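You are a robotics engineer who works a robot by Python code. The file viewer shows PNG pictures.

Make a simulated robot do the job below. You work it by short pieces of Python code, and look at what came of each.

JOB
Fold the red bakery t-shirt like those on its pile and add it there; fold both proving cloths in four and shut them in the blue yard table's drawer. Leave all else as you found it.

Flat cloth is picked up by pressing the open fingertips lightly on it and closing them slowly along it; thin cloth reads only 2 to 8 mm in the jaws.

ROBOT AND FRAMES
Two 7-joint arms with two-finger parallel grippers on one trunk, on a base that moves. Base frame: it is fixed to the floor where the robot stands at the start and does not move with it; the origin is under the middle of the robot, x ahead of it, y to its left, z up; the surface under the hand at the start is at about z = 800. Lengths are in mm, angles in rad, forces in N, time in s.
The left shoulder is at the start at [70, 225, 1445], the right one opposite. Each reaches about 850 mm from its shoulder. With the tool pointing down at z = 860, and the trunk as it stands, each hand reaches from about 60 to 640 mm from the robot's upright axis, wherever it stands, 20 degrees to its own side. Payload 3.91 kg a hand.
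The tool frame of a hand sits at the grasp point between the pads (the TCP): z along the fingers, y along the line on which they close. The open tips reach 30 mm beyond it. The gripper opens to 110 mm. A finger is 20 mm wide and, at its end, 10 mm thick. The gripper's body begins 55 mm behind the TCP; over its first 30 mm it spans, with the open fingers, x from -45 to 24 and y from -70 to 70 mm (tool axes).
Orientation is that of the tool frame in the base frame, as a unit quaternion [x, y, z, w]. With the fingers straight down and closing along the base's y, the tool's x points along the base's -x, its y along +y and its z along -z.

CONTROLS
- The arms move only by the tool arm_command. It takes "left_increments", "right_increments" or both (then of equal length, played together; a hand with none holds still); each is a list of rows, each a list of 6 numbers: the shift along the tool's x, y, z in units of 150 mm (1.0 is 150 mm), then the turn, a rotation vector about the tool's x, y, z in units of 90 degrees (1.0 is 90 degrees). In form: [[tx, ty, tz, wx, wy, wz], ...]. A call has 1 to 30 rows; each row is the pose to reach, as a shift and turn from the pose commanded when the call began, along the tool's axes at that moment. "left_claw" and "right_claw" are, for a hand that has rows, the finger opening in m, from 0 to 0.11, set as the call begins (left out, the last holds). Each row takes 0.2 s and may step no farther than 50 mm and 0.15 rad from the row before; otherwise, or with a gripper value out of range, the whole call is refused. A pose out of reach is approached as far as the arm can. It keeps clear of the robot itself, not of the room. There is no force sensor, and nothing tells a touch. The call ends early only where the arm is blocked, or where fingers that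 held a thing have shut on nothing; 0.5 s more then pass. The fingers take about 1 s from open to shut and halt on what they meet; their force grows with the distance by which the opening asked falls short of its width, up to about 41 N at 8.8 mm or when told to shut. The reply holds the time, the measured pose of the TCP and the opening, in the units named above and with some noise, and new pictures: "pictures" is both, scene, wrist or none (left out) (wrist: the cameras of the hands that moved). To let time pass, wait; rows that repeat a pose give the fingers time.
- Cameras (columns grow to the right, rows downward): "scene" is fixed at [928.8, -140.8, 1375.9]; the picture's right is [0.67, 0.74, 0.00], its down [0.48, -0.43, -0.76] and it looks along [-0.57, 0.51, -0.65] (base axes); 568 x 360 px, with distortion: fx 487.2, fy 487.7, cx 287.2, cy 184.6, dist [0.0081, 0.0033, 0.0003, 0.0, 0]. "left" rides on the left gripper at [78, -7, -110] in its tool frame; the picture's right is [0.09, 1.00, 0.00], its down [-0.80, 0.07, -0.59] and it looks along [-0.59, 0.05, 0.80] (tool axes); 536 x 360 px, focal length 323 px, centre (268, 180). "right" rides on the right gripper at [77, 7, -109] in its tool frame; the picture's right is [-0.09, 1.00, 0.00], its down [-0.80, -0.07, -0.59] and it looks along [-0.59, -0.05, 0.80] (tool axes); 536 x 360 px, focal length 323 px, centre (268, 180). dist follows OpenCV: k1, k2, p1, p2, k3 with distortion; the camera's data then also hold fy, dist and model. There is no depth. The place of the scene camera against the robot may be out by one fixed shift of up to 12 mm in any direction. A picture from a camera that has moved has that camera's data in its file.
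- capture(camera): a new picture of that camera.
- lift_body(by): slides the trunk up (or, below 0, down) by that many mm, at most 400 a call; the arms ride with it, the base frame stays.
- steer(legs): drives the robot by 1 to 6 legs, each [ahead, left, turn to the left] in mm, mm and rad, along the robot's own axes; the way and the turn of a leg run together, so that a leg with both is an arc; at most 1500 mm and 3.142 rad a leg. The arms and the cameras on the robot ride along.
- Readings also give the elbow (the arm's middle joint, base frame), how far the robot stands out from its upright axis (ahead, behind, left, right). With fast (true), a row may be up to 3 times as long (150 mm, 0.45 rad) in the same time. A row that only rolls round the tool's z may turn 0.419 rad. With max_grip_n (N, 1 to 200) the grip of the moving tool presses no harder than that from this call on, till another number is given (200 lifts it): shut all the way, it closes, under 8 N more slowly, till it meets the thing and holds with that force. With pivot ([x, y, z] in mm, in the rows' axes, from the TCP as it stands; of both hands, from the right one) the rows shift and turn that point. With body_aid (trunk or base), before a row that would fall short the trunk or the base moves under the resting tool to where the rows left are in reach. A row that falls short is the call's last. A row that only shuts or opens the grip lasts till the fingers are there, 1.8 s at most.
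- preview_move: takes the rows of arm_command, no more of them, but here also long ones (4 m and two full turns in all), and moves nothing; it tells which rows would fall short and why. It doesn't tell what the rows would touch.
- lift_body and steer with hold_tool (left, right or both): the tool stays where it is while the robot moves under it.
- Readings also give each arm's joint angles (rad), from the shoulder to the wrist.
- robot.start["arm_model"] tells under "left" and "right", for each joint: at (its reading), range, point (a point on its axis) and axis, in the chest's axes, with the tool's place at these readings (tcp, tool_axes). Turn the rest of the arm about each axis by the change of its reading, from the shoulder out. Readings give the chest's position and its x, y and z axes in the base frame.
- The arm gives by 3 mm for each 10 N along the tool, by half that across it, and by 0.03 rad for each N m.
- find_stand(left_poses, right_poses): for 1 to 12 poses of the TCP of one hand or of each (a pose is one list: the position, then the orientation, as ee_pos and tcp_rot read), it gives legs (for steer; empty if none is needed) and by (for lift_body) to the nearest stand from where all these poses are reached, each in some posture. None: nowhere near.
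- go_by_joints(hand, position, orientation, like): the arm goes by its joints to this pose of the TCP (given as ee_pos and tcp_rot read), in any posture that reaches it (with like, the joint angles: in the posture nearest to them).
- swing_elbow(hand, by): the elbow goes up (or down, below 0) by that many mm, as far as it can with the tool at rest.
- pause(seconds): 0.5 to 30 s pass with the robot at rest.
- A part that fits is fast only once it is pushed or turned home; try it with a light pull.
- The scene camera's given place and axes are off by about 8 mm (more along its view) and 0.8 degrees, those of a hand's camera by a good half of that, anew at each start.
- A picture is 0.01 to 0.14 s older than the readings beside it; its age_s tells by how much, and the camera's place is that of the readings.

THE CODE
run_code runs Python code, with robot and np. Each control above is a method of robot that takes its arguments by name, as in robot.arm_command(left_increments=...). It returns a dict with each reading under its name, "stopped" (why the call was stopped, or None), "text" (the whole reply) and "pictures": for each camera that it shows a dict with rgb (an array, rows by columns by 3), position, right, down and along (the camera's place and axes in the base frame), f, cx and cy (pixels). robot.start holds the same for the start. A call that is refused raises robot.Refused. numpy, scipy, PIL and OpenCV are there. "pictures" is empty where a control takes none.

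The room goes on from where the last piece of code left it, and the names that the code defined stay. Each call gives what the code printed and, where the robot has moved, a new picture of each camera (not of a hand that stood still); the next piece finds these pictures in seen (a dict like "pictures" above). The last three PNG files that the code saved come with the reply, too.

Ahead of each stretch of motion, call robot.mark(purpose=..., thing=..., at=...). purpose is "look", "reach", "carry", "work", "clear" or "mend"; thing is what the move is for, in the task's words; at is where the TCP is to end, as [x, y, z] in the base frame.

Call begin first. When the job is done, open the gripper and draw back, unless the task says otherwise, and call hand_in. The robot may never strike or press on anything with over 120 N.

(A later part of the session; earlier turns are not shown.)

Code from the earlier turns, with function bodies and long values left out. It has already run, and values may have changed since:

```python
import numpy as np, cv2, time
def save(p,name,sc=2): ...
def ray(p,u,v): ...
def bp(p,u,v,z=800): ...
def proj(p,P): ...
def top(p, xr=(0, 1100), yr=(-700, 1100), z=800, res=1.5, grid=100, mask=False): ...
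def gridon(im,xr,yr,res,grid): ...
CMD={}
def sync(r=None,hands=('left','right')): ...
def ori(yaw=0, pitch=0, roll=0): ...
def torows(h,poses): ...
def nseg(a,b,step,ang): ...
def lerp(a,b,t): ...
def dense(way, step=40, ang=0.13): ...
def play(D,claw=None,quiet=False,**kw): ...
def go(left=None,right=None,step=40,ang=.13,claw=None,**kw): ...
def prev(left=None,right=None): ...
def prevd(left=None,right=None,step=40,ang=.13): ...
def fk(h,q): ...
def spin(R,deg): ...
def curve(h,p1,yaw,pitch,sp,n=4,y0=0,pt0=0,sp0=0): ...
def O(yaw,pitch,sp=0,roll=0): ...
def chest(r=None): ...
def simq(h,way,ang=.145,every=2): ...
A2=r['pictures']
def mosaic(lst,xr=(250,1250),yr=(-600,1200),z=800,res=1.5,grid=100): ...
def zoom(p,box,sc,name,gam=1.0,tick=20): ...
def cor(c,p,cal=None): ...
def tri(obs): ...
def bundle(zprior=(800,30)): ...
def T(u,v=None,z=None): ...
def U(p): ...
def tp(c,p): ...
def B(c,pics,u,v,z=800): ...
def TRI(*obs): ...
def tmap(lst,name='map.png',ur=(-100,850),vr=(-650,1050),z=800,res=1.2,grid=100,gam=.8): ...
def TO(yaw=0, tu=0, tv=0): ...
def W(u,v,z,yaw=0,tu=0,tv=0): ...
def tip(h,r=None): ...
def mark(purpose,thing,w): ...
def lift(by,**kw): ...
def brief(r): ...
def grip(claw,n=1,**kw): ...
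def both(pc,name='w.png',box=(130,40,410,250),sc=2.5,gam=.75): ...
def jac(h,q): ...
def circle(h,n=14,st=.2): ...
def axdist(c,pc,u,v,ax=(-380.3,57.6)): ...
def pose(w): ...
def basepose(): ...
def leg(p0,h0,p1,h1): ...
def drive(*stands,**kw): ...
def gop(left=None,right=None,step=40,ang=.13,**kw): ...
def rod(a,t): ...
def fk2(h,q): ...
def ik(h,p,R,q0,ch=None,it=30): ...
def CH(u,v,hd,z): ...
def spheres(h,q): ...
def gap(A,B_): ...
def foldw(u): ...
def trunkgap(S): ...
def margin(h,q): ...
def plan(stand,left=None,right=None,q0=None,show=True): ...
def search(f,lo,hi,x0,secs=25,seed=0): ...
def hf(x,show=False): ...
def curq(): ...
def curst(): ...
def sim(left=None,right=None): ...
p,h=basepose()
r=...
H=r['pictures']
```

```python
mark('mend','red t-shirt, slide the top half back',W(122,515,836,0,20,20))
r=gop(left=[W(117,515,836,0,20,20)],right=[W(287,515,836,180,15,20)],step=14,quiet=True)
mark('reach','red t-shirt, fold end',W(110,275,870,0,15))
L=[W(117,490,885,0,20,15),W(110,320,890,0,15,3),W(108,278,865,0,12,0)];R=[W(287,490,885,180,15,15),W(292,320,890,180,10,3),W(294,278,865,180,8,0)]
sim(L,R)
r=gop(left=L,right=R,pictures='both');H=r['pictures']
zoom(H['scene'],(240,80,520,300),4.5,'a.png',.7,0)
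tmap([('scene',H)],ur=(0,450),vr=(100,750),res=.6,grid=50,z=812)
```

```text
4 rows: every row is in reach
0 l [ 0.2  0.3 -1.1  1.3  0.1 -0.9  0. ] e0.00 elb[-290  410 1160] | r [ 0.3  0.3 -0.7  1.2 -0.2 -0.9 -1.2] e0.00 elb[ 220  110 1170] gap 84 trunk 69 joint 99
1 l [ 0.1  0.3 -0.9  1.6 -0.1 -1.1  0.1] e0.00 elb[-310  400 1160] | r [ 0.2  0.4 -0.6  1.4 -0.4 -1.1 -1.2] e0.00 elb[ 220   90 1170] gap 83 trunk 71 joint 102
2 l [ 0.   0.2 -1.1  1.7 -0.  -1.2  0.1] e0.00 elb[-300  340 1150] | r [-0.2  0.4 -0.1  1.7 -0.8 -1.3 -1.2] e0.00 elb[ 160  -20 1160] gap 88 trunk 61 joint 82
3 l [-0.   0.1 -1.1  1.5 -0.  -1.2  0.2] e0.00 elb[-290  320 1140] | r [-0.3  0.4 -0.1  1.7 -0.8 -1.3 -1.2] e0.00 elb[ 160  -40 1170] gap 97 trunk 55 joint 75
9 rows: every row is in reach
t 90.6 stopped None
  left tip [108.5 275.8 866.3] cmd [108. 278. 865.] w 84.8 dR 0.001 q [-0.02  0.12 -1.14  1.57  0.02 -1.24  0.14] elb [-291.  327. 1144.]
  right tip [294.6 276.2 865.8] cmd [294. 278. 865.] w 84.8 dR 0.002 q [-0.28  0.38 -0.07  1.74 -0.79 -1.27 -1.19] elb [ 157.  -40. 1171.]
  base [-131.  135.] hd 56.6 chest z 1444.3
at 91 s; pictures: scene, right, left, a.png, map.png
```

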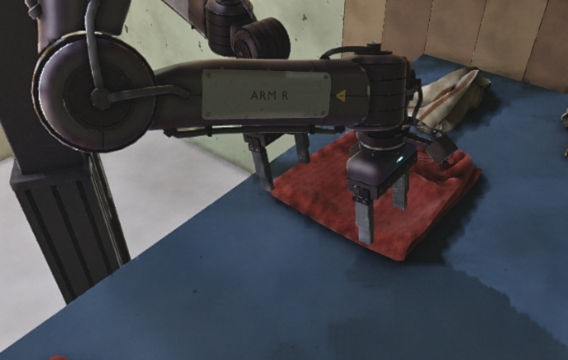

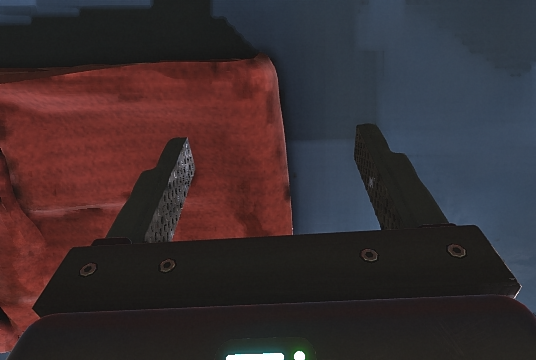

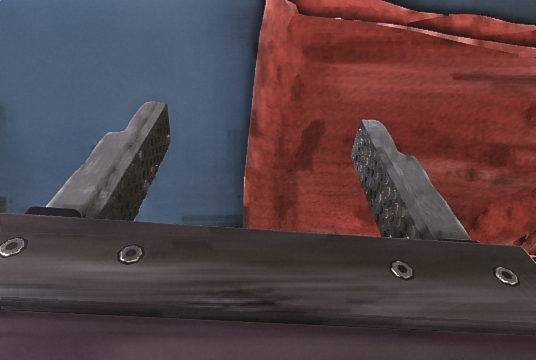

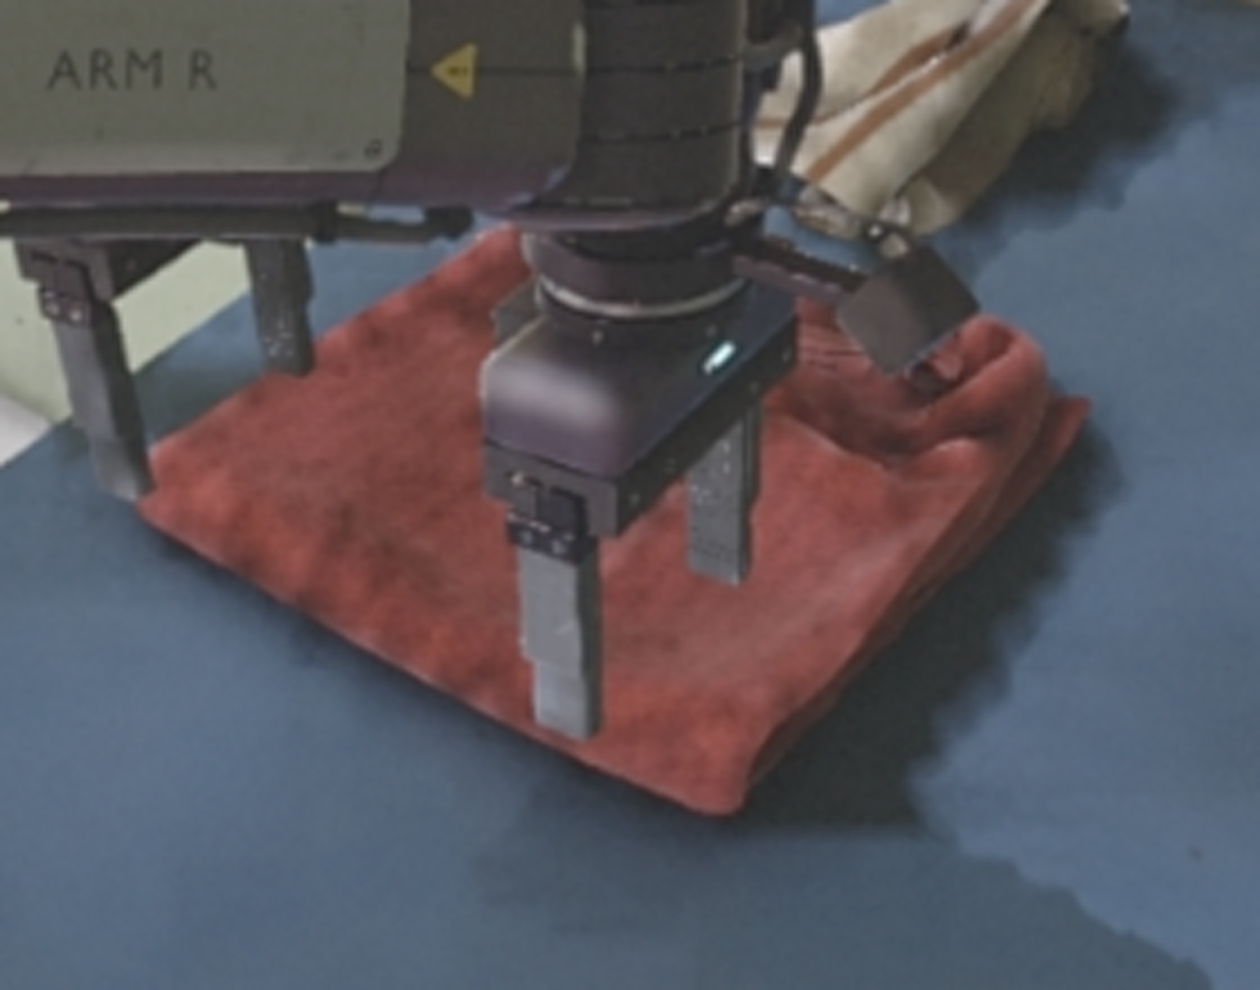

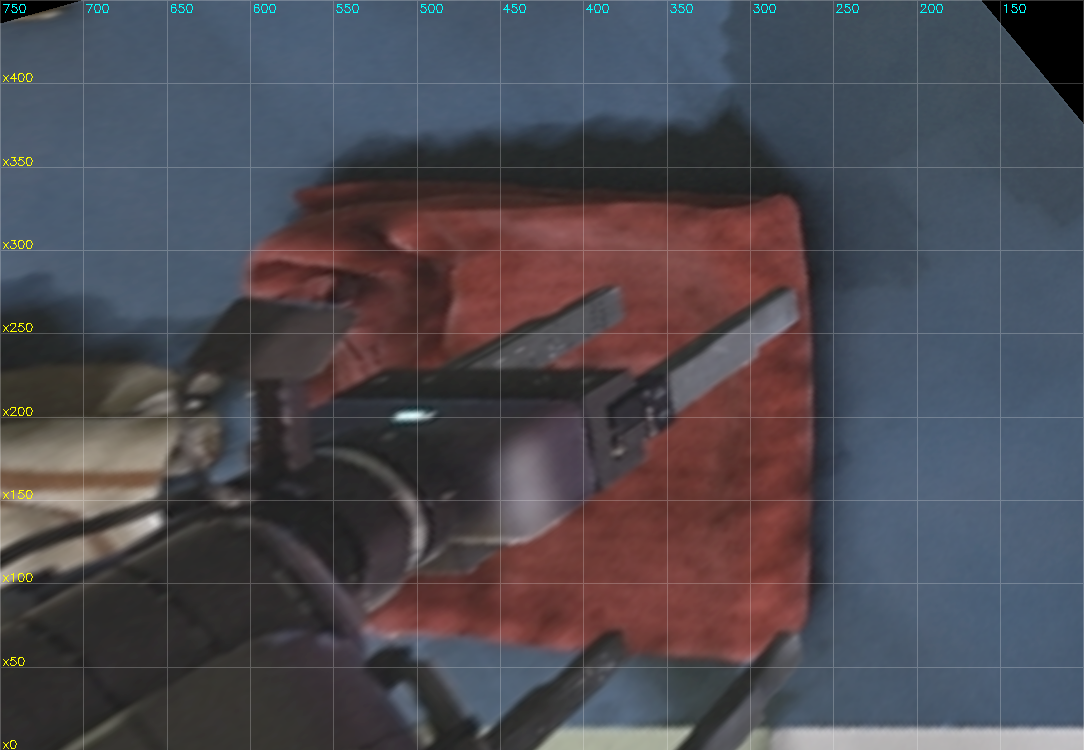

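```python
L=[W(101,295,835,0,18),W(101,295,815,0,18),W(101,295,807,0,18)];R=[W(296,296,835,180,12),W(296,296,815,180,12),W(296,296,806,180,12)]
sim(L+[W(101,400,980,-3,23,18),W(101,530,1180,-6,30,32)],R+[W(296,400,980,180,16,15),W(296,530,1180,180,21,26)])
r=gop(left=L,right=R,step=[9,10,5],claw={'left':.048,'right':.048},pictures='both');both(r['pictures'],'a.png',gam=.6)
```

```text
0 l [-0.   0.1 -1.1  1.5 -0.  -1.2  0.1] e0.00 elb[-290  320 1140] | r [-0.3  0.4 -0.1  1.7 -0.8 -1.3 -1.2] e0.00 elb[ 160  -40 1170] gap 97 trunk 54 joint 74
1 l [-0.   0.2 -1.1  1.5 -0.  -1.   0.1] e0.00 elb[-310  330 1150] | r [-0.2  0.5 -0.3  1.6 -0.5 -1.2 -1.2] e0.00 elb[ 200  -30 1180] gap 113 trunk 61 joint 85
2 l [-0.   0.2 -1.1  1.4 -0.  -1.   0.1] e0.00 elb[-300  330 1150] | r [-0.1  0.5 -0.4  1.5 -0.5 -1.1 -1.2] e0.00 elb[ 200  -20 1180] gap 113 trunk 59 joint 82
3 l [-0.   0.1 -1.1  1.4 -0.  -0.9  0.1] e0.00 elb[-300  330 1150] | r [-0.1  0.5 -0.4  1.5 -0.5 -1.1 -1.2] e0.00 elb[ 200  -20 1180] gap 113 trunk 58 joint 81
4 l [ 0.3  0.4 -1.4  1.9  0.3 -1.3  0. ] e0.00 elb[-320  440 1180] | r [-0.1  0.4 -0.2  1.9 -0.7 -1.4 -1.2] e0.00 elb[ 170    0 1160] gap 110 trunk 68 joint 70
5 l [ 0.4  0.5 -1.   2.3  0.3 -1.6 -0.3] e0.00 elb[-330  480 1200] | r [ 0.3 -0.  -0.1  1.9 -0.8 -1.7 -1.3] e0.00 elb[ 150  160 1170] gap 106 trunk 48 joint 22
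9 rows: every row is in reach
t 92.8 stopped None
  left tip [102.  293.2 811.2] cmd [101. 295. 807.] w 47.8 dR 0.007 q [-0.03  0.16 -1.12  1.43  0.01 -0.96  0.14] elb [-303.  333. 1146.]
  right tip [296.9 294.7 809.1] cmd [296. 296. 806.] w 47.5 dR 0.011 q [-0.13  0.52 -0.44  1.54 -0.44 -1.12 -1.19] elb [ 208.  -23. 1181.]
  base [-131.  135.] hd 56.6 chest z 1444.6
at 93 s; pictures: scene, right, left, a.png
```

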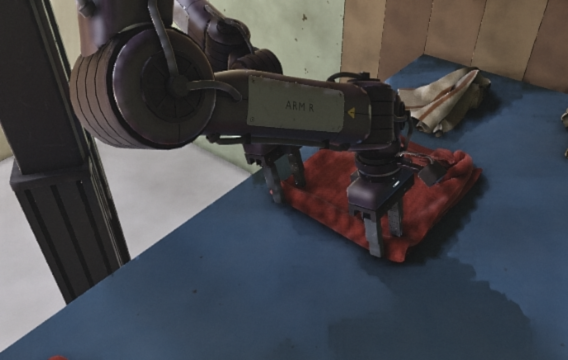

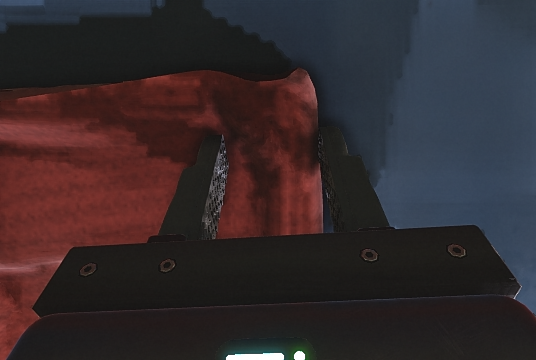

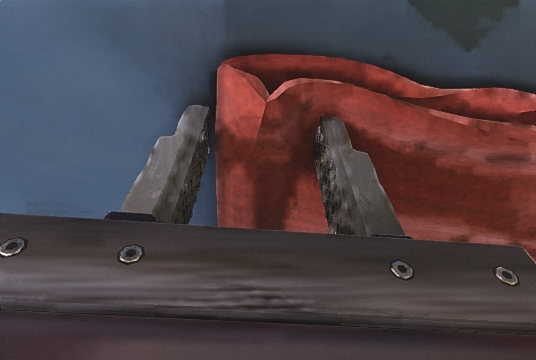

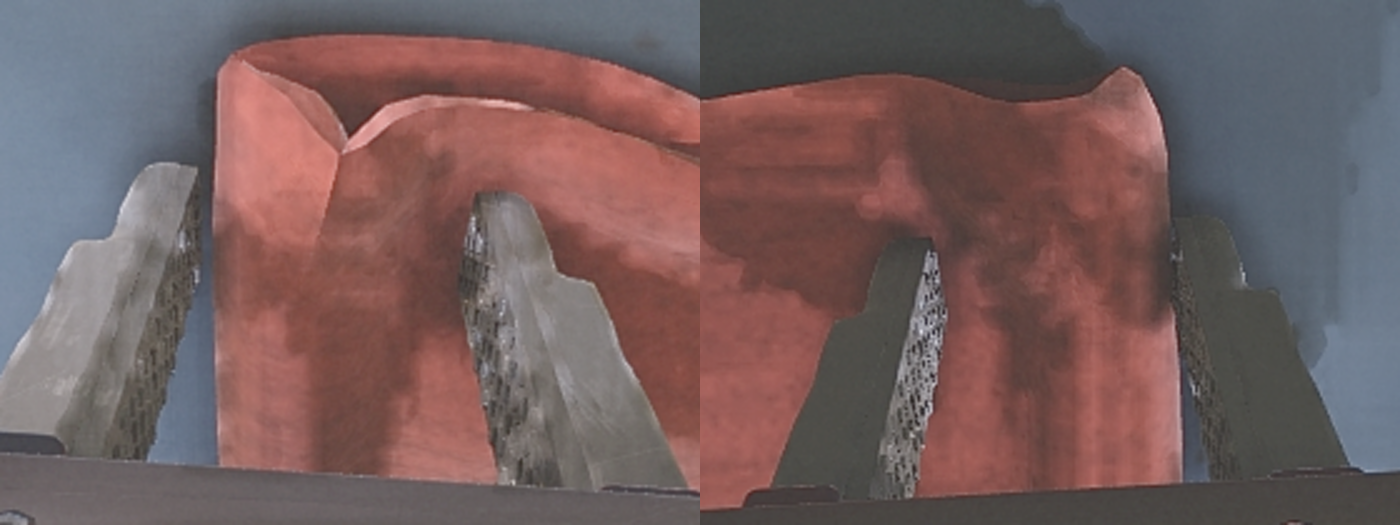

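```python
mark('work','red t-shirt, pinch the fold end',CMD['left'])
r=grip({'left':0,'right':0},max_grip_n=7.5,pictures='both');H=r['pictures'];both(H,'a.png',gam=.6)
r=grip({'left':0,'right':0},max_grip_n=200,pictures='both');H=r['pictures'];both(H,'b.png',gam=.6)
```

```text
t 96.0 stopped None
  left tip [102.9 294.9 810.9] cmd [101. 295. 807.] w 15.4 dR 0.010 q [-0.03  0.16 -1.12  1.43  0.02 -0.96  0.14] elb [-302.  333. 1145.]
  right tip [295.9 297.2 809.4] cmd [296. 296. 806.] w 14.3 dR 0.005 q [-0.13  0.52 -0.43  1.53 -0.46 -1.12 -1.19] elb [ 207.  -22. 1179.]
  base [-131.  135.] hd 56.6 chest z 1444.3
t 97.0 stopped None
  left tip [102.8 292.9 810.9] cmd [101. 295. 807.] w 7.6 dR 0.006 q [-0.03  0.16 -1.13  1.43  0.02 -0.96  0.13] elb [-303.  333. 1145.]
  right tip [296.  295.8 809.4] cmd [296. 296. 806.] w 8.6 dR 0.009 q [-0.13  0.52 -0.44  1.54 -0.45 -1.12 -1.18] elb [ 208.  -23. 1180.]
  base [-131.  135.] hd 56.6 chest z 1444.3
at 97 s; pictures: scene, right, left, a.png, b.png
```

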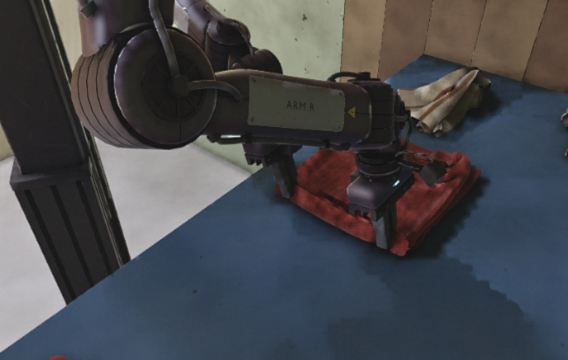

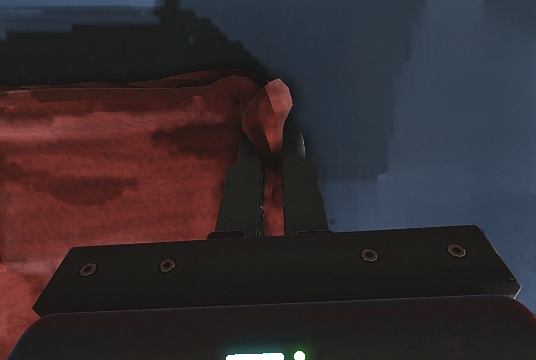

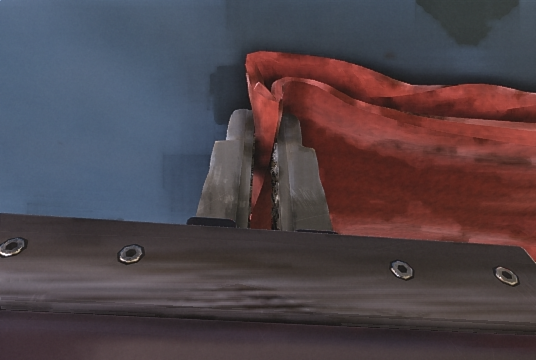

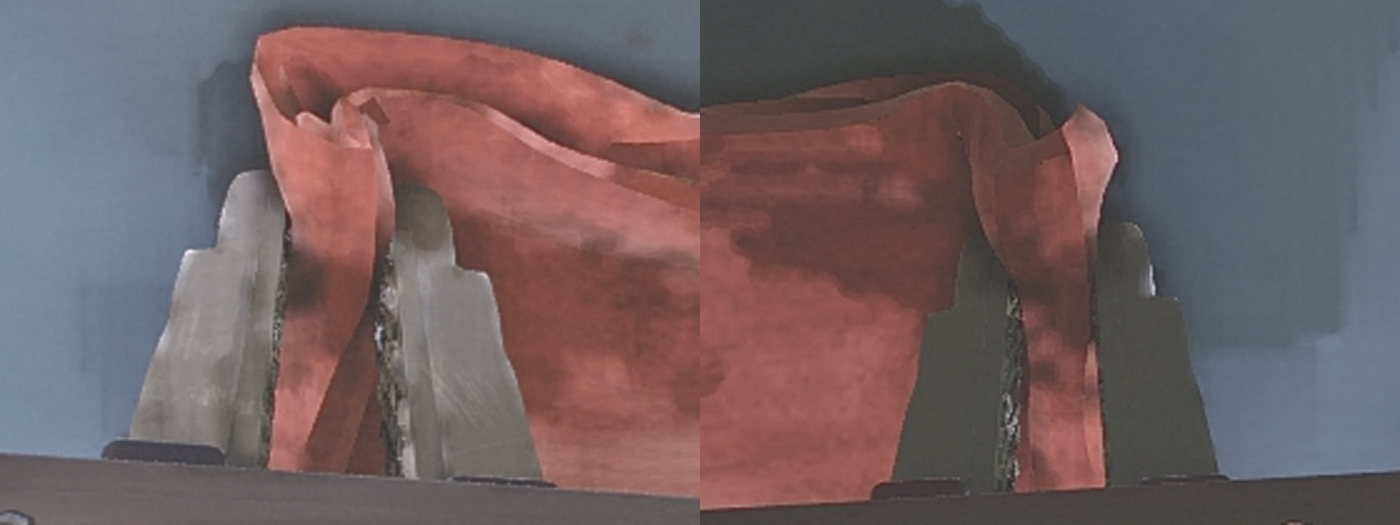

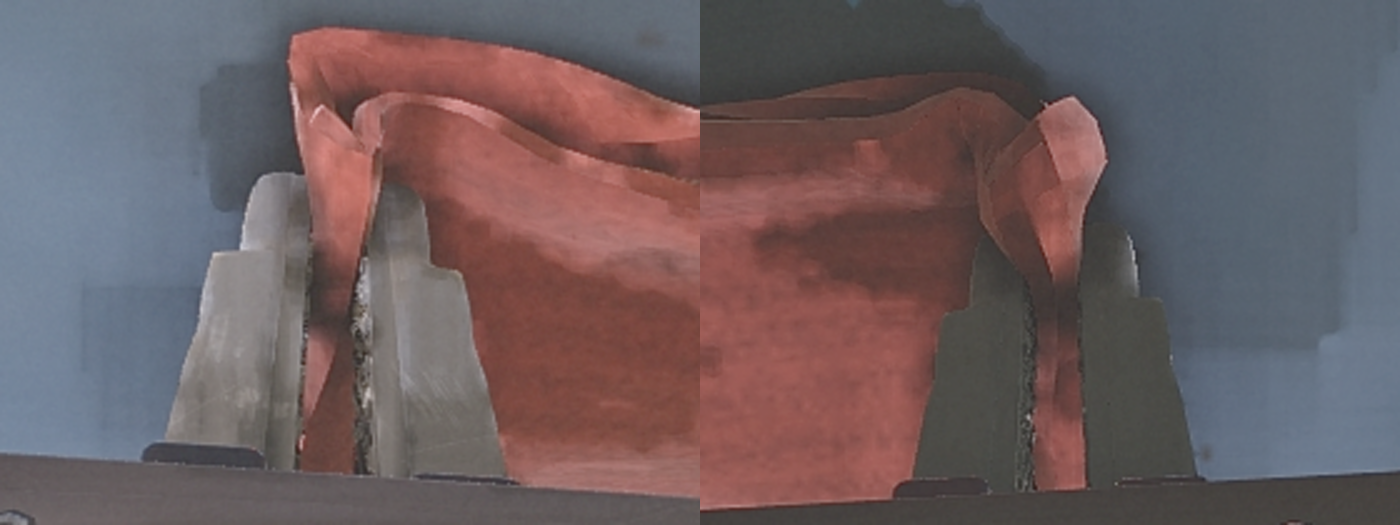

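```python
mark('carry','red t-shirt to its pile',W(380,-172,850,-90))
r=gop(left=[W(101,305,845,0,18,3),W(101,400,980,-3,23,18)],right=[W(296,306,845,180,12,3),W(297,400,980,180,16,15)],step=[15,30],pictures='both');H=r['pictures']
save(H['scene'],'a.png',2)
if r['left_width']>3 and r['right_width']>3:
    r=gop(left=[W(103,535,1180,-6,32,33)],right=[W(299,535,1180,180,21,28)],step=30,pictures='both');H=r['pictures']
    zoom(H['scene'],(280,0,568,220),4.5,'b.png',.6,0)
```

```text
9 rows: every row is in reach
t 99.4 stopped None
  left tip [101.  398.7 981.3] cmd [101. 400. 980.] w 7.3 dR 0.002 q [ 0.33  0.44 -1.43  1.97  0.36 -1.34  0.08] elb [-320.  454. 1181.]
  right tip [296.8 398.8 980.4] cmd [297. 400. 980.] w 8.1 dR 0.001 q [-0.13  0.36 -0.18  1.95 -0.68 -1.36 -1.16] elb [ 175.   -1. 1163.]
  base [-131.  135.] hd 56.6 chest z 1444.8
8 rows: every row is in reach
t 102.4 stopped None
  left tip [ 102.6  533.9 1181.1] cmd [ 103.  535. 1180.] w 7.3 dR 0.002 q [ 0.43  0.56 -1.06  2.31  0.3  -1.53 -0.2 ] elb [-336.  495. 1210.]
  right tip [ 299.1  533.1 1179.8] cmd [ 299.  535. 1180.] w 8.1 dR 0.003 q [ 0.28 -0.   -0.13  1.98 -0.74 -1.69 -1.3 ] elb [ 152.  157. 1162.]
  base [-131.  135.] hd 56.6 chest z 1444.8
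at 102 s; pictures: scene, right, left, a.png, b.png
```

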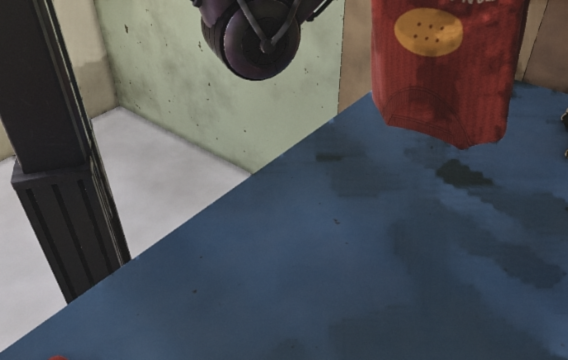

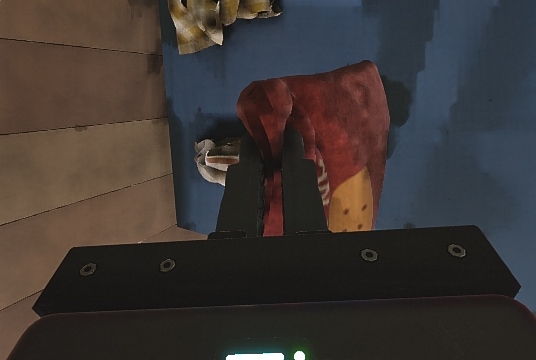

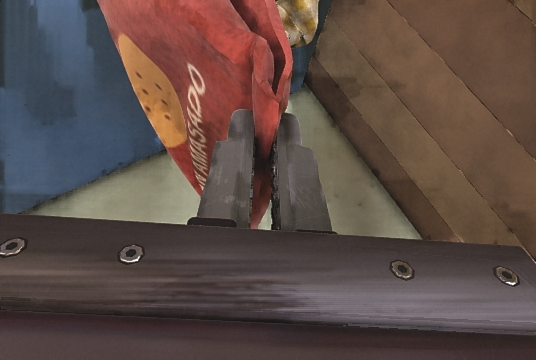

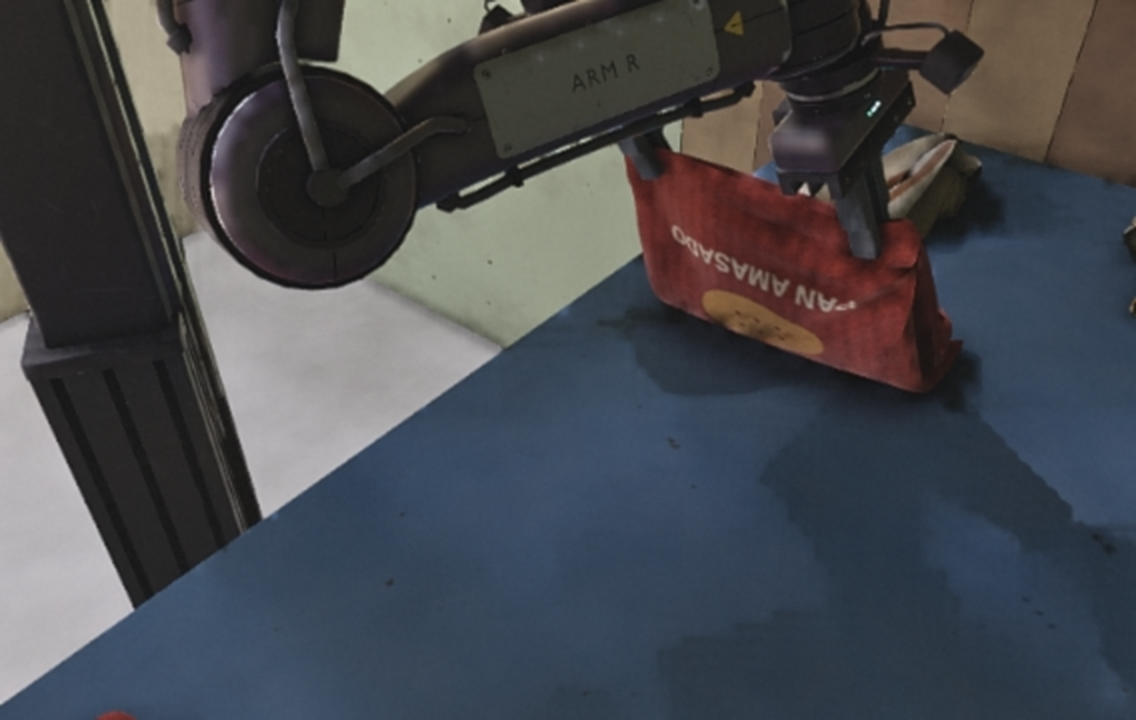

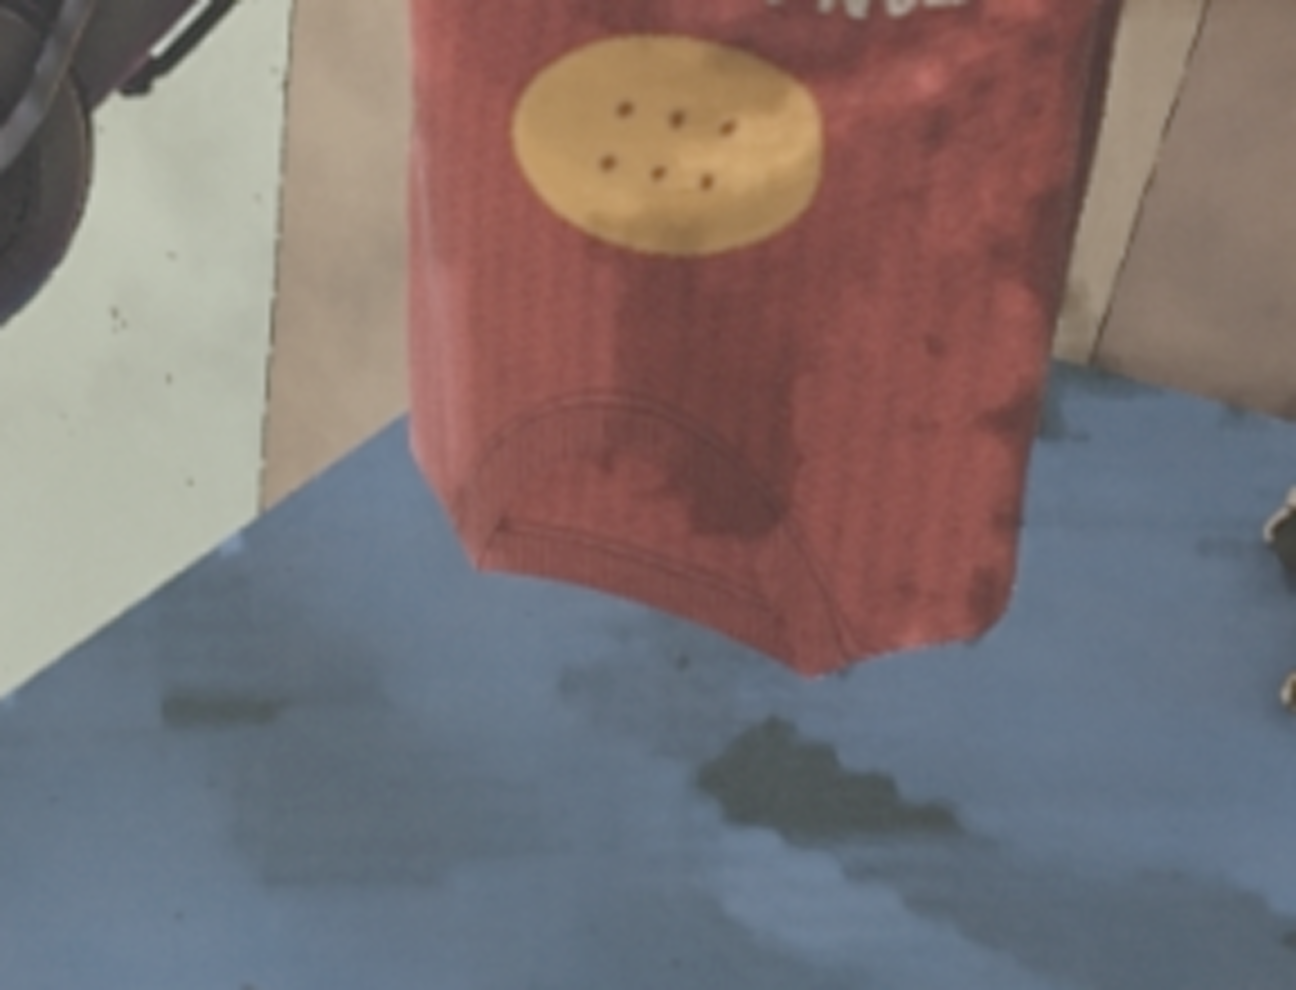

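```python
G3=H
def Bu(c,pc,u,v,ax,val):
    p=tp(c,pc[c]);d=ray(p,u,v);o=p['position'];return np.round(o+d*(val-o[ax])/d[ax],1)
print(Bu('scene',H,386,126,0,128),Bu('scene',H,460,150,0,278),TRI(('scene',H,503,138),('right',H,372,61)))
q=curq()
for stA,stB in(((-390,59,-33.4,1445),(-115,0,-33.4,1445)),((-390,59,-33.4,1445),(-105,-60,-25,1445)),((-390,59,-33.4,1445),(-100,-90,-15,1445))):
    print(stB)
    a=[W(10,-173,1180,-96,33,-32),W(50,-173,1115,-95,28,-28),W(170,-173,1020,-93,20,-23)];b=[W(10,-369,1180,90,28,-21),W(50,-369,1115,90,24,-19),W(170,-369,1020,90,20,-16)]
    q1,_=plan(stA,a,b,q)
    for t in np.linspace(0,1,6)[1:]:q1,w=plan(tuple(np.array(stA)*(1-t)+np.array(stB)*t),a[-1:],b[-1:],q1,False);print(round(w),end=' ')
    print()
    plan(stB,a[-1:]+[W(330,-173,900,-90,8,-18),W(380,-173,855,-90,-5,-18),W(440,-173,860,-90,12,-18)],b[-1:]+[W(330,-369,900,90,8,-12),W(380,-369,855,90,-5,-12),W(440,-369,860,90,12,-12)],q1)
```

```text
[128.  572.6 821.9] [278.  605.  811.1] (array([359.2, 546.3, 905.3]), np.float64(0.0))
(-115, 0, -33.4, 1445)
0 l [ 0.4  0.5 -1.   2.3  0.3 -1.5 -0.2] e0.00 elb[ -40  270 1200] | r [ 0.3  0.  -0.1  1.9 -0.7 -1.7 -1.3] e0.00 elb[-370 -230 1170] gap 111 trunk 54 joint 35
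1 l [ 0.1  0.3 -0.7  2.1  0.3 -1.4 -0.6] e0.00 elb[-130  250 1160] | r [ 0.4  0.1 -0.3  1.7 -0.7 -1.5 -1.2] e0.00 elb[-360 -260 1180] gap 110 trunk 59 joint 49
2 l [ 0.2 -0.1 -0.1  1.6 -0.1 -1.3 -0.9] e0.00 elb[-170  150 1150] | r [ 0.8 -0.  -0.6  0.8 -0.4 -1.1 -1.2] e0.00 elb[-260 -280 1260] gap 110 trunk 34 joint 47
45 57 62 57 43 
0 l [ 0.3  0.6 -1.5  2.2  0.8 -1.4 -0.4] e0.00 elb[ 210  230 1200] | r [-0.1  0.4 -0.3  2.1 -0.7 -1.4 -1. ] e0.00 elb[-240 -310 1160] gap 111 trunk 42 joint 54
1 l [-0.1 -0.1 -0.1  1.6 -0.2 -1.2 -0.7] e0.00 elb[  40  140 1150] | r [ 0.6  0.1 -0.7  1.  -0.5 -1.2 -1. ] e0.00 elb[ -40 -330 1200] gap 112 trunk 36 joint 48
2 l [ 0.2 -0.2  0.2  1.2 -0.4 -1.3 -0.8] e0.00 elb[ 100   70 1160] | r [ 0.9 -0.3 -0.6  0.1 -0.1 -1.2 -1.5] e0.23 elb[  60 -280 1280] gap 114 trunk 20 joint -46
3 l [ 0.2 -0.   0.   1.2 -0.2 -1.  -0.8] e0.00 elb[ 120  100 1150] | r [ 0.8 -0.1 -0.3  0.1  0.3 -0.8 -2. ] e0.73 elb[  30 -310 1260] gap 104 trunk 19 joint -49
(-105, -60, -25, 1445)
0 l [ 0.4  0.5 -1.   2.3  0.3 -1.5 -0.2] e0.00 elb[ -40  270 1200] | r [ 0.3  0.  -0.1  1.9 -0.7 -1.7 -1.3] e0.00 elb[-370 -230 1170] gap 111 trunk 54 joint 35
1 l [ 0.1  0.3 -0.7  2.1  0.3 -1.4 -0.6] e0.00 elb[-130  250 1160] | r [ 0.4  0.1 -0.3  1.7 -0.7 -1.5 -1.2] e0.00 elb[-360 -260 1180] gap 110 trunk 59 joint 49
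2 l [ 0.2 -0.1 -0.1  1.6 -0.1 -1.3 -0.9] e0.00 elb[-170  150 1150] | r [ 0.8 -0.  -0.6  0.8 -0.4 -1.1 -1.2] e0.00 elb[-260 -280 1260] gap 110 trunk 34 joint 47
43 56 53 43 30 
0 l [ 0.2  0.6 -1.5  2.3  0.9 -1.3 -0.5] e0.00 elb[ 160  240 1200] | r [-0.2  0.6 -0.4  2.2 -0.6 -1.5 -0.8] e0.00 elb[-240 -420 1190] gap 111 trunk 29 joint 44
1 l [-0.2 -0.  -0.2  1.7 -0.4 -1.2 -0.6] e0.00 elb[  20  110 1150] | r [ 0.4  0.2 -0.6  1.3 -0.5 -1.3 -0.9] e0.00 elb[ -40 -380 1170] gap 113 trunk 43 joint 43
2 l [ 0.2 -0.2  0.2  1.2 -0.6 -1.3 -0.7] e0.00 elb[ 100   50 1160] | r [ 0.9 -0.2 -0.6  0.2 -0.3 -1.1 -1.2] e0.00 elb[ 100 -320 1270] gap 114 trunk 24 joint -38
3 l [ 0.1 -0.  -0.1  1.2 -0.3 -1.  -0.7] e0.00 elb[ 110   90 1150] | r [ 0.8 -0.2 -0.8  0.4 -0.3 -0.9 -1.1] e0.00 elb[  80 -330 1250] gap 114 trunk 35 joint -21
(-100, -90, -15, 1445)
0 l [ 0.4  0.5 -1.   2.3  0.3 -1.5 -0.2] e0.00 elb[ -40  270 1200] | r [ 0.3  0.  -0.1  1.9 -0.7 -1.7 -1.3] e0.00 elb[-370 -230 1170] gap 111 trunk 54 joint 35
1 l [ 0.1  0.3 -0.7  2.1  0.3 -1.4 -0.6] e0.00 elb[-130  250 1160] | r [ 0.4  0.1 -0.3  1.7 -0.7 -1.5 -1.2] e0.00 elb[-360 -260 1180] gap 110 trunk 59 joint 49
2 l [ 0.2 -0.1 -0.1  1.6 -0.1 -1.3 -0.9] e0.00 elb[-170  150 1150] | r [ 0.8 -0.  -0.6  0.8 -0.4 -1.1 -1.2] e0.00 elb[-260 -280 1260] gap 110 trunk 34 joint 47
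42 54 46 39 26 
0 l [-0.   0.6 -1.3  2.3  0.6 -1.2 -0.6] e0.00 elb[  70  260 1190] | r [-0.3  0.8 -0.4  2.3 -0.5 -1.5 -0.5] e0.00 elb[-200 -500 1230] gap 111 trunk 26 joint 34
1 l [-0.1 -0.1 -0.2  1.6 -0.4 -1.2 -0.7] e0.00 elb[   0   90 1150] | r [ 0.2  0.3 -0.5  1.4 -0.5 -1.4 -0.8] e0.00 elb[ -40 -410 1160] gap 112 trunk 36 joint 40
2 l [ 0.2 -0.2  0.   1.1 -0.5 -1.3 -0.8] e0.00 elb[  90   30 1160] | r [ 0.6  0.  -0.5  0.8 -0.5 -1.4 -1. ] e0.00 elb[  70 -370 1200] gap 114 trunk 15 joint 31
3 l [ 0.2 -0.1 -0.2  1.1 -0.3 -1.  -0.8] e0.00 elb[ 100   70 1160] | r [ 0.6  0.1 -0.7  0.8 -0.3 -1.1 -0.9] e0.00 elb[  70 -390 1200] gap 114 trunk 26 joint 41
at 102 s; pictures: none, as the robot has not moved
```

```python
for vv in(525,535,546):
    print(vv,[Bu('scene',H,*p,1,vv).tolist() for p in((371,100),(386,126),(460,150),(503,138))])
print('logo',[Bu('scene',H,428,32,1,vv).tolist() for vv in(520,530,540)])
zoom(H['right'],(220,40,420,250),4.5,'a.png',.55);zoom(H['left'],(80,0,330,230),4,'b.png',.6)
```

```text
525 [[111.9, 525.0, 898.3], [151.5, 525.0, 855.2], [301.2, 525.0, 865.8], [363.6, 525.0, 918.3]]
535 [[106.4, 535.0, 891.9], [146.5, 535.0, 848.2], [298.3, 535.0, 859.0], [361.6, 535.0, 912.2]]
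546 [[100.4, 546.0, 884.9], [141.1, 546.0, 840.6], [295.1, 546.0, 851.5], [359.3, 546.0, 905.5]]
logo [[202.9, 520.0, 1058.5], [198.7, 530.0, 1054.2], [194.4, 540.0, 1050.0]]
at 102 s; pictures: a.png, b.png
```

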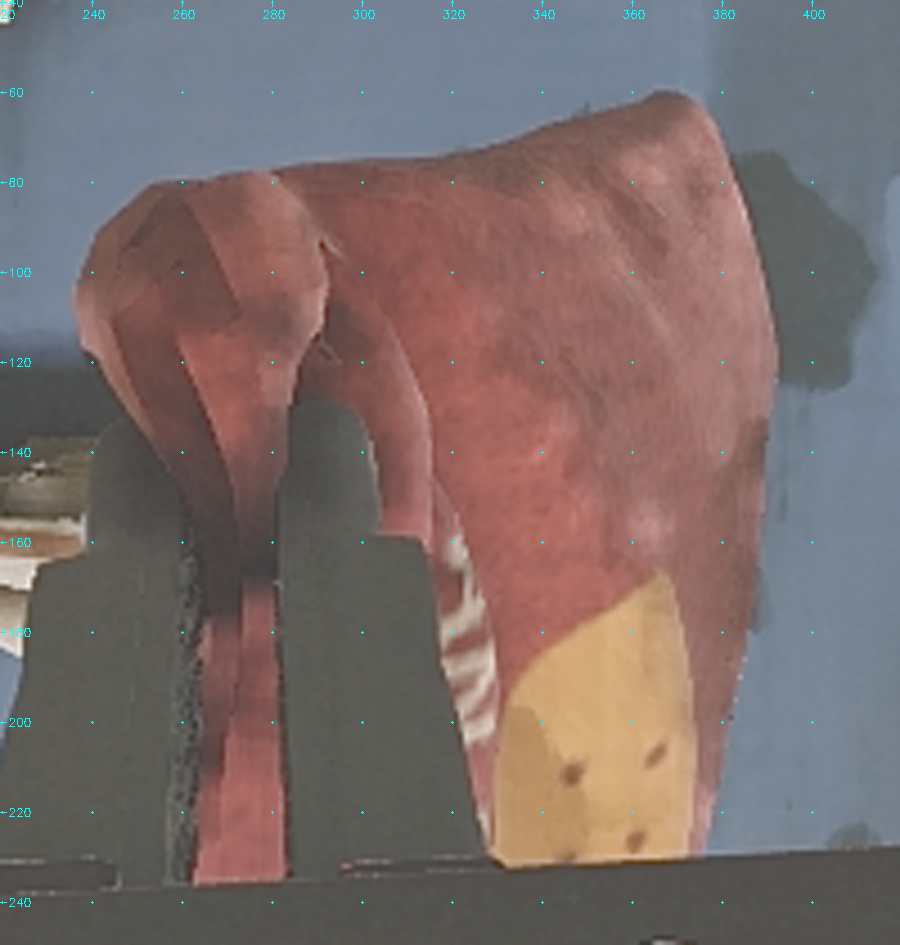

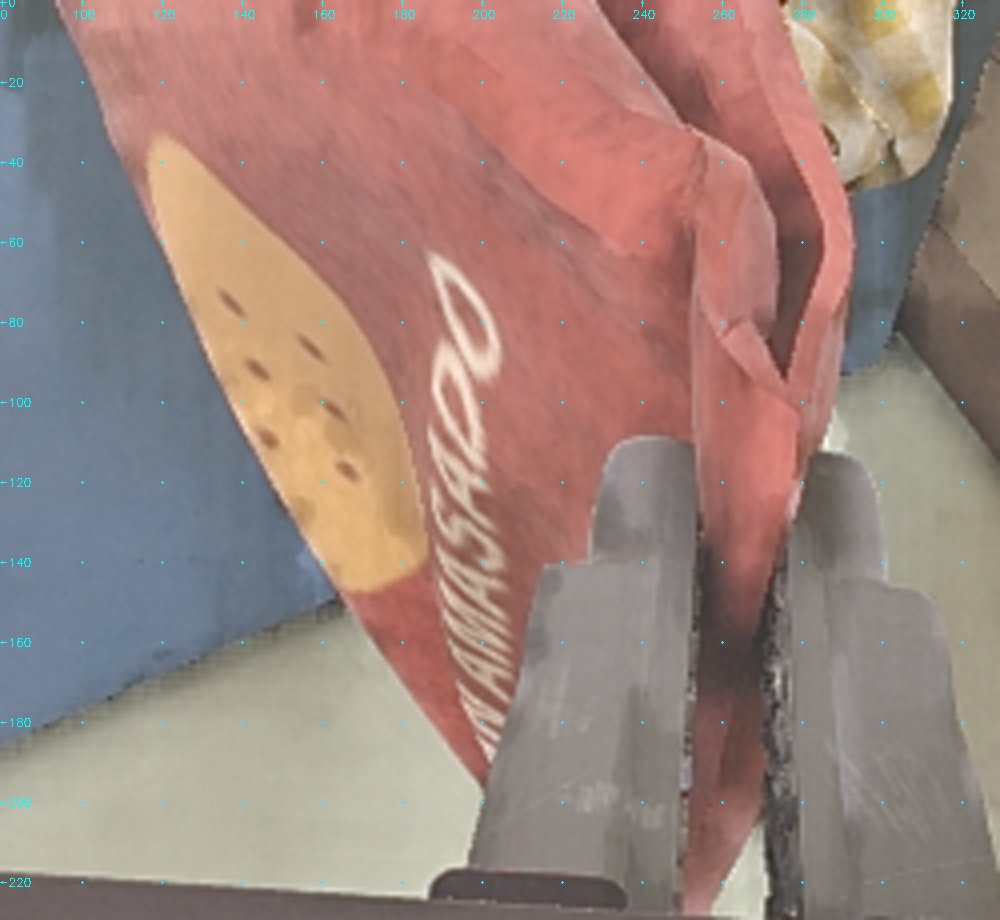

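```python
for a,b in zip([(418.6,23.8),(430,26),(441.3,28),(414.6,35.7),(425.7,38),(436.6,40)],[(157,86),(162,102),(166,117),(137,75),(143,92),(146,109)]):print(TRI(('scene',H,*a),('left',H,*b)))
print(TRI(('scene',H,441.3,28),('right',H,346.5,211)),TRI(('scene',H,436.6,40),('right',H,365,207)))
```

```text
(array([ 186.7,  516.2, 1069.8]), np.float64(1.0))
(array([ 206.3,  516.7, 1070.9]), np.float64(0.8))
(array([ 225.7,  516.3, 1072.7]), np.float64(0.8))
(array([ 187.6,  507.2, 1053.1]), np.float64(1.1))
(array([ 207.1,  507.2, 1054.4]), np.float64(1.0))
(array([ 226.6,  504.7, 1057. ]), np.float64(0.8))
(array([ 225.6,  519.4, 1070.3]), np.float64(1.9)) (array([ 226.5,  507.5, 1054.8]), np.float64(1.7))
at 102 s; pictures: none, as the robot has not moved
```

```python
r=drive((-393,72,-33.4))
```

```text
t 108.8 stopped None
  left tip [  15.8 -156.4 1181.2] cmd [  15.8 -156.4 1181.2] w 7.0 dR 0.000 q [ 0.43  0.57 -1.06  2.31  0.3  -1.52 -0.19] elb [ -28.  281. 1211.]
  right tip [  17.3 -352.8 1179.8] cmd [  17.3 -352.8 1179.8] w 8.1 dR 0.000 q [ 0.28 -0.   -0.13  1.98 -0.74 -1.69 -1.3 ] elb [-361. -210. 1162.]
  base [-387.   70.] hd -32.7 chest z 1444.8
at 109 s; pictures: scene, right, left
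```

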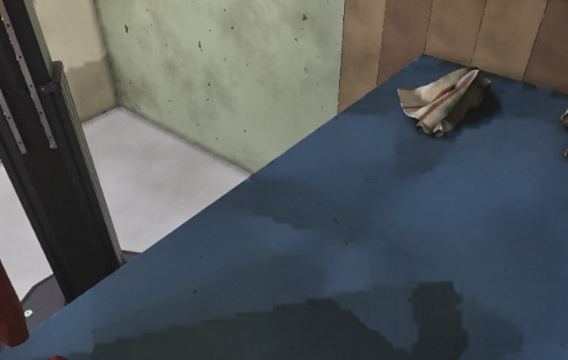

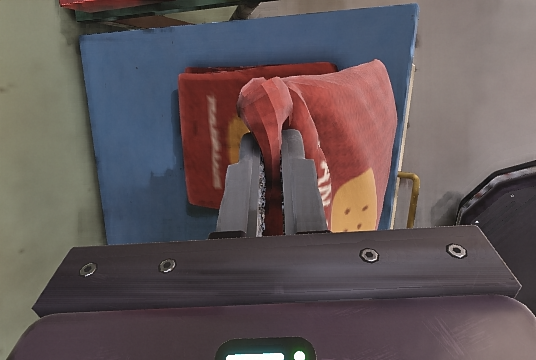

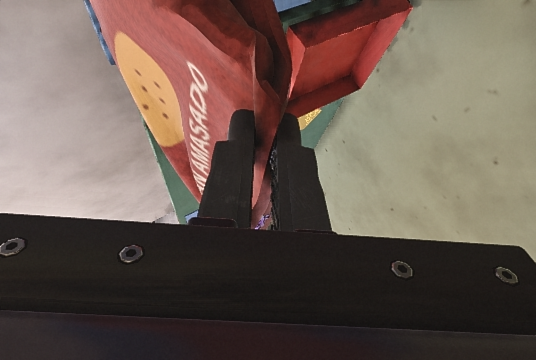

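```python
G4=dict(seen)
L=[W(2,-162,1136,-95,30,-27),W(72,-162,1090,-92,26,-20),W(185,-166,1030,-90,20,-18)];R=[W(2,-358,1136,90,27,-19),W(72,-358,1090,90,24,-14),W(185,-362,1030,90,20,-12)]
sim(L,R)
r=gop(left=L,right=R,step=20,pictures='both');H=r['pictures']
both(H,box=(0,0,536,250),sc=1.4,gam=.6);zoom(H['scene'],(0,240,160,360),5,'a.png',.6)
```

```text
0 l [ 0.4  0.5 -1.   2.3  0.3 -1.5 -0.2] e0.00 elb[ -40  280 1210] | r [ 0.3  0.  -0.1  1.9 -0.7 -1.7 -1.3] e0.00 elb[-360 -210 1160] gap 111 trunk 54 joint 34
1 l [ 0.4  0.5 -1.   2.2  0.3 -1.5 -0.2] e0.00 elb[ -50  270 1190] | r [ 0.2  0.1 -0.1  1.9 -0.7 -1.6 -1.3] e0.00 elb[-390 -220 1160] gap 108 trunk 59 joint 32
2 l [ 0.2  0.3 -0.7  2.   0.2 -1.5 -0.5] e0.00 elb[-120  240 1160] | r [ 0.4  0.1 -0.2  1.6 -0.7 -1.5 -1.2] e0.00 elb[-340 -250 1180] gap 110 trunk 59 joint 37
3 l [ 0.3 -0.  -0.2  1.5  0.1 -1.3 -0.8] e0.00 elb[-140  150 1160] | r [ 0.9 -0.  -0.5  0.7 -0.4 -1.1 -1.3] e0.00 elb[-240 -270 1260] gap 113 trunk 39 joint 44
15 rows: every row is in reach
t 114.4 stopped None
  left tip [ 186.  -165.6 1030.1] cmd [ 185. -166. 1030.] w 7.0 dR 0.005 q [ 0.25 -0.01 -0.26  1.57  0.   -1.35 -0.74] elb [-133.  164. 1159.]
  right tip [ 185.5 -361.6 1029.7] cmd [ 185. -362. 1030.] w 8.1 dR 0.002 q [ 0.82 -0.02 -0.48  0.84 -0.45 -1.17 -1.26] elb [-245. -268. 1252.]
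  base [-387.   70.] hd -32.6 chest z 1444.8
at 114 s; pictures: scene, right, left, w.png, a.png
```

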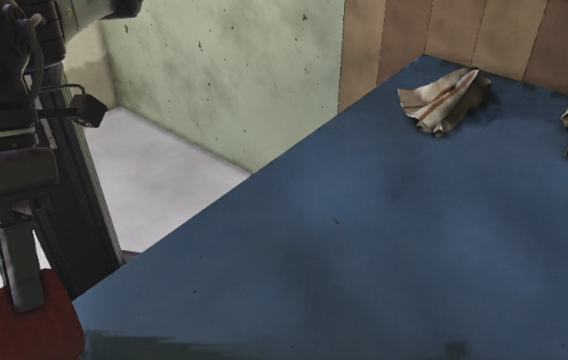

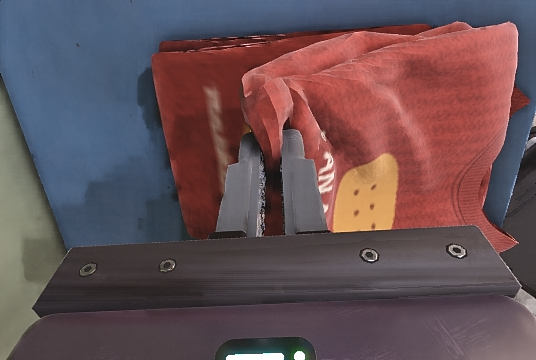

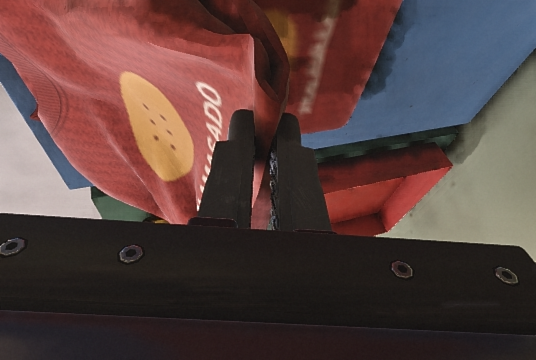

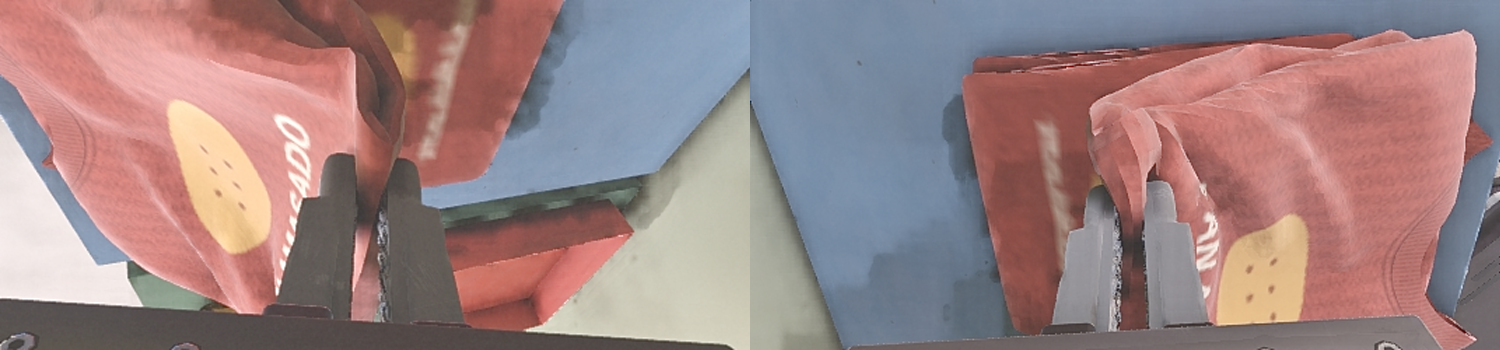

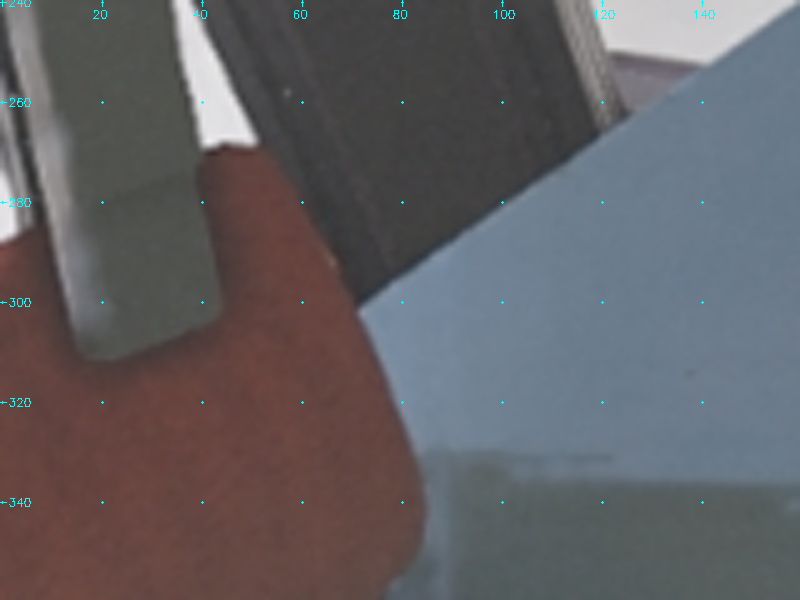

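```python
G5=H
for z in(810,830,850):print(z,B('right',H,530,99,z),B('right',H,518,242,z),B('right',H,515,24,z))
print('pile far right corner',B('right',H,153,55,832),TRI(('right',H,153,55),('right',G4,180,74),('right',A2,238,132)))
print('neck',TRI(('right',H,530,99),('left',H,30,115)))
r=drive((-105,-90,-15),hold_tool='both')
```

```text
810 [  12.  -348.9  810. ] [ -13.9 -194.6  810. ] [  38. -413.  810.]
830 [  18.1 -352.5  830. ] [  -6.4 -206.5  830. ] [  42.8 -413.1  830. ]
850 [  24.3 -356.1  850. ] [   1.2 -218.5  850. ] [  47.5 -413.3  850. ]
pile far right corner [ 415.5 -397.6  832. ] (array([ 413.2, -398.7,  834.3]), np.float64(0.8))
neck (array([   7.9, -346.5,  797.1]), np.float64(0.1))
t 124.5 stopped None
  left tip [ 189.6 -169.9 1030.1] cmd [ 189.6 -169.9 1030.1] w 7.0 dR 0.000 q [ 0.15  0.65 -1.28  2.28  0.26 -1.39 -0.2 ] elb [ 112.  255. 1198.]
  right tip [ 187.  -365.9 1030.8] cmd [ 187.  -365.9 1030.8] w 8.1 dR 0.000 q [-0.42  0.52 -0.26  2.35 -0.5  -1.47 -0.79] elb [-218. -444. 1198.]
  base [-98. -93.] hd -14.9 chest z 1444.6
at 125 s; pictures: scene, right, left
```

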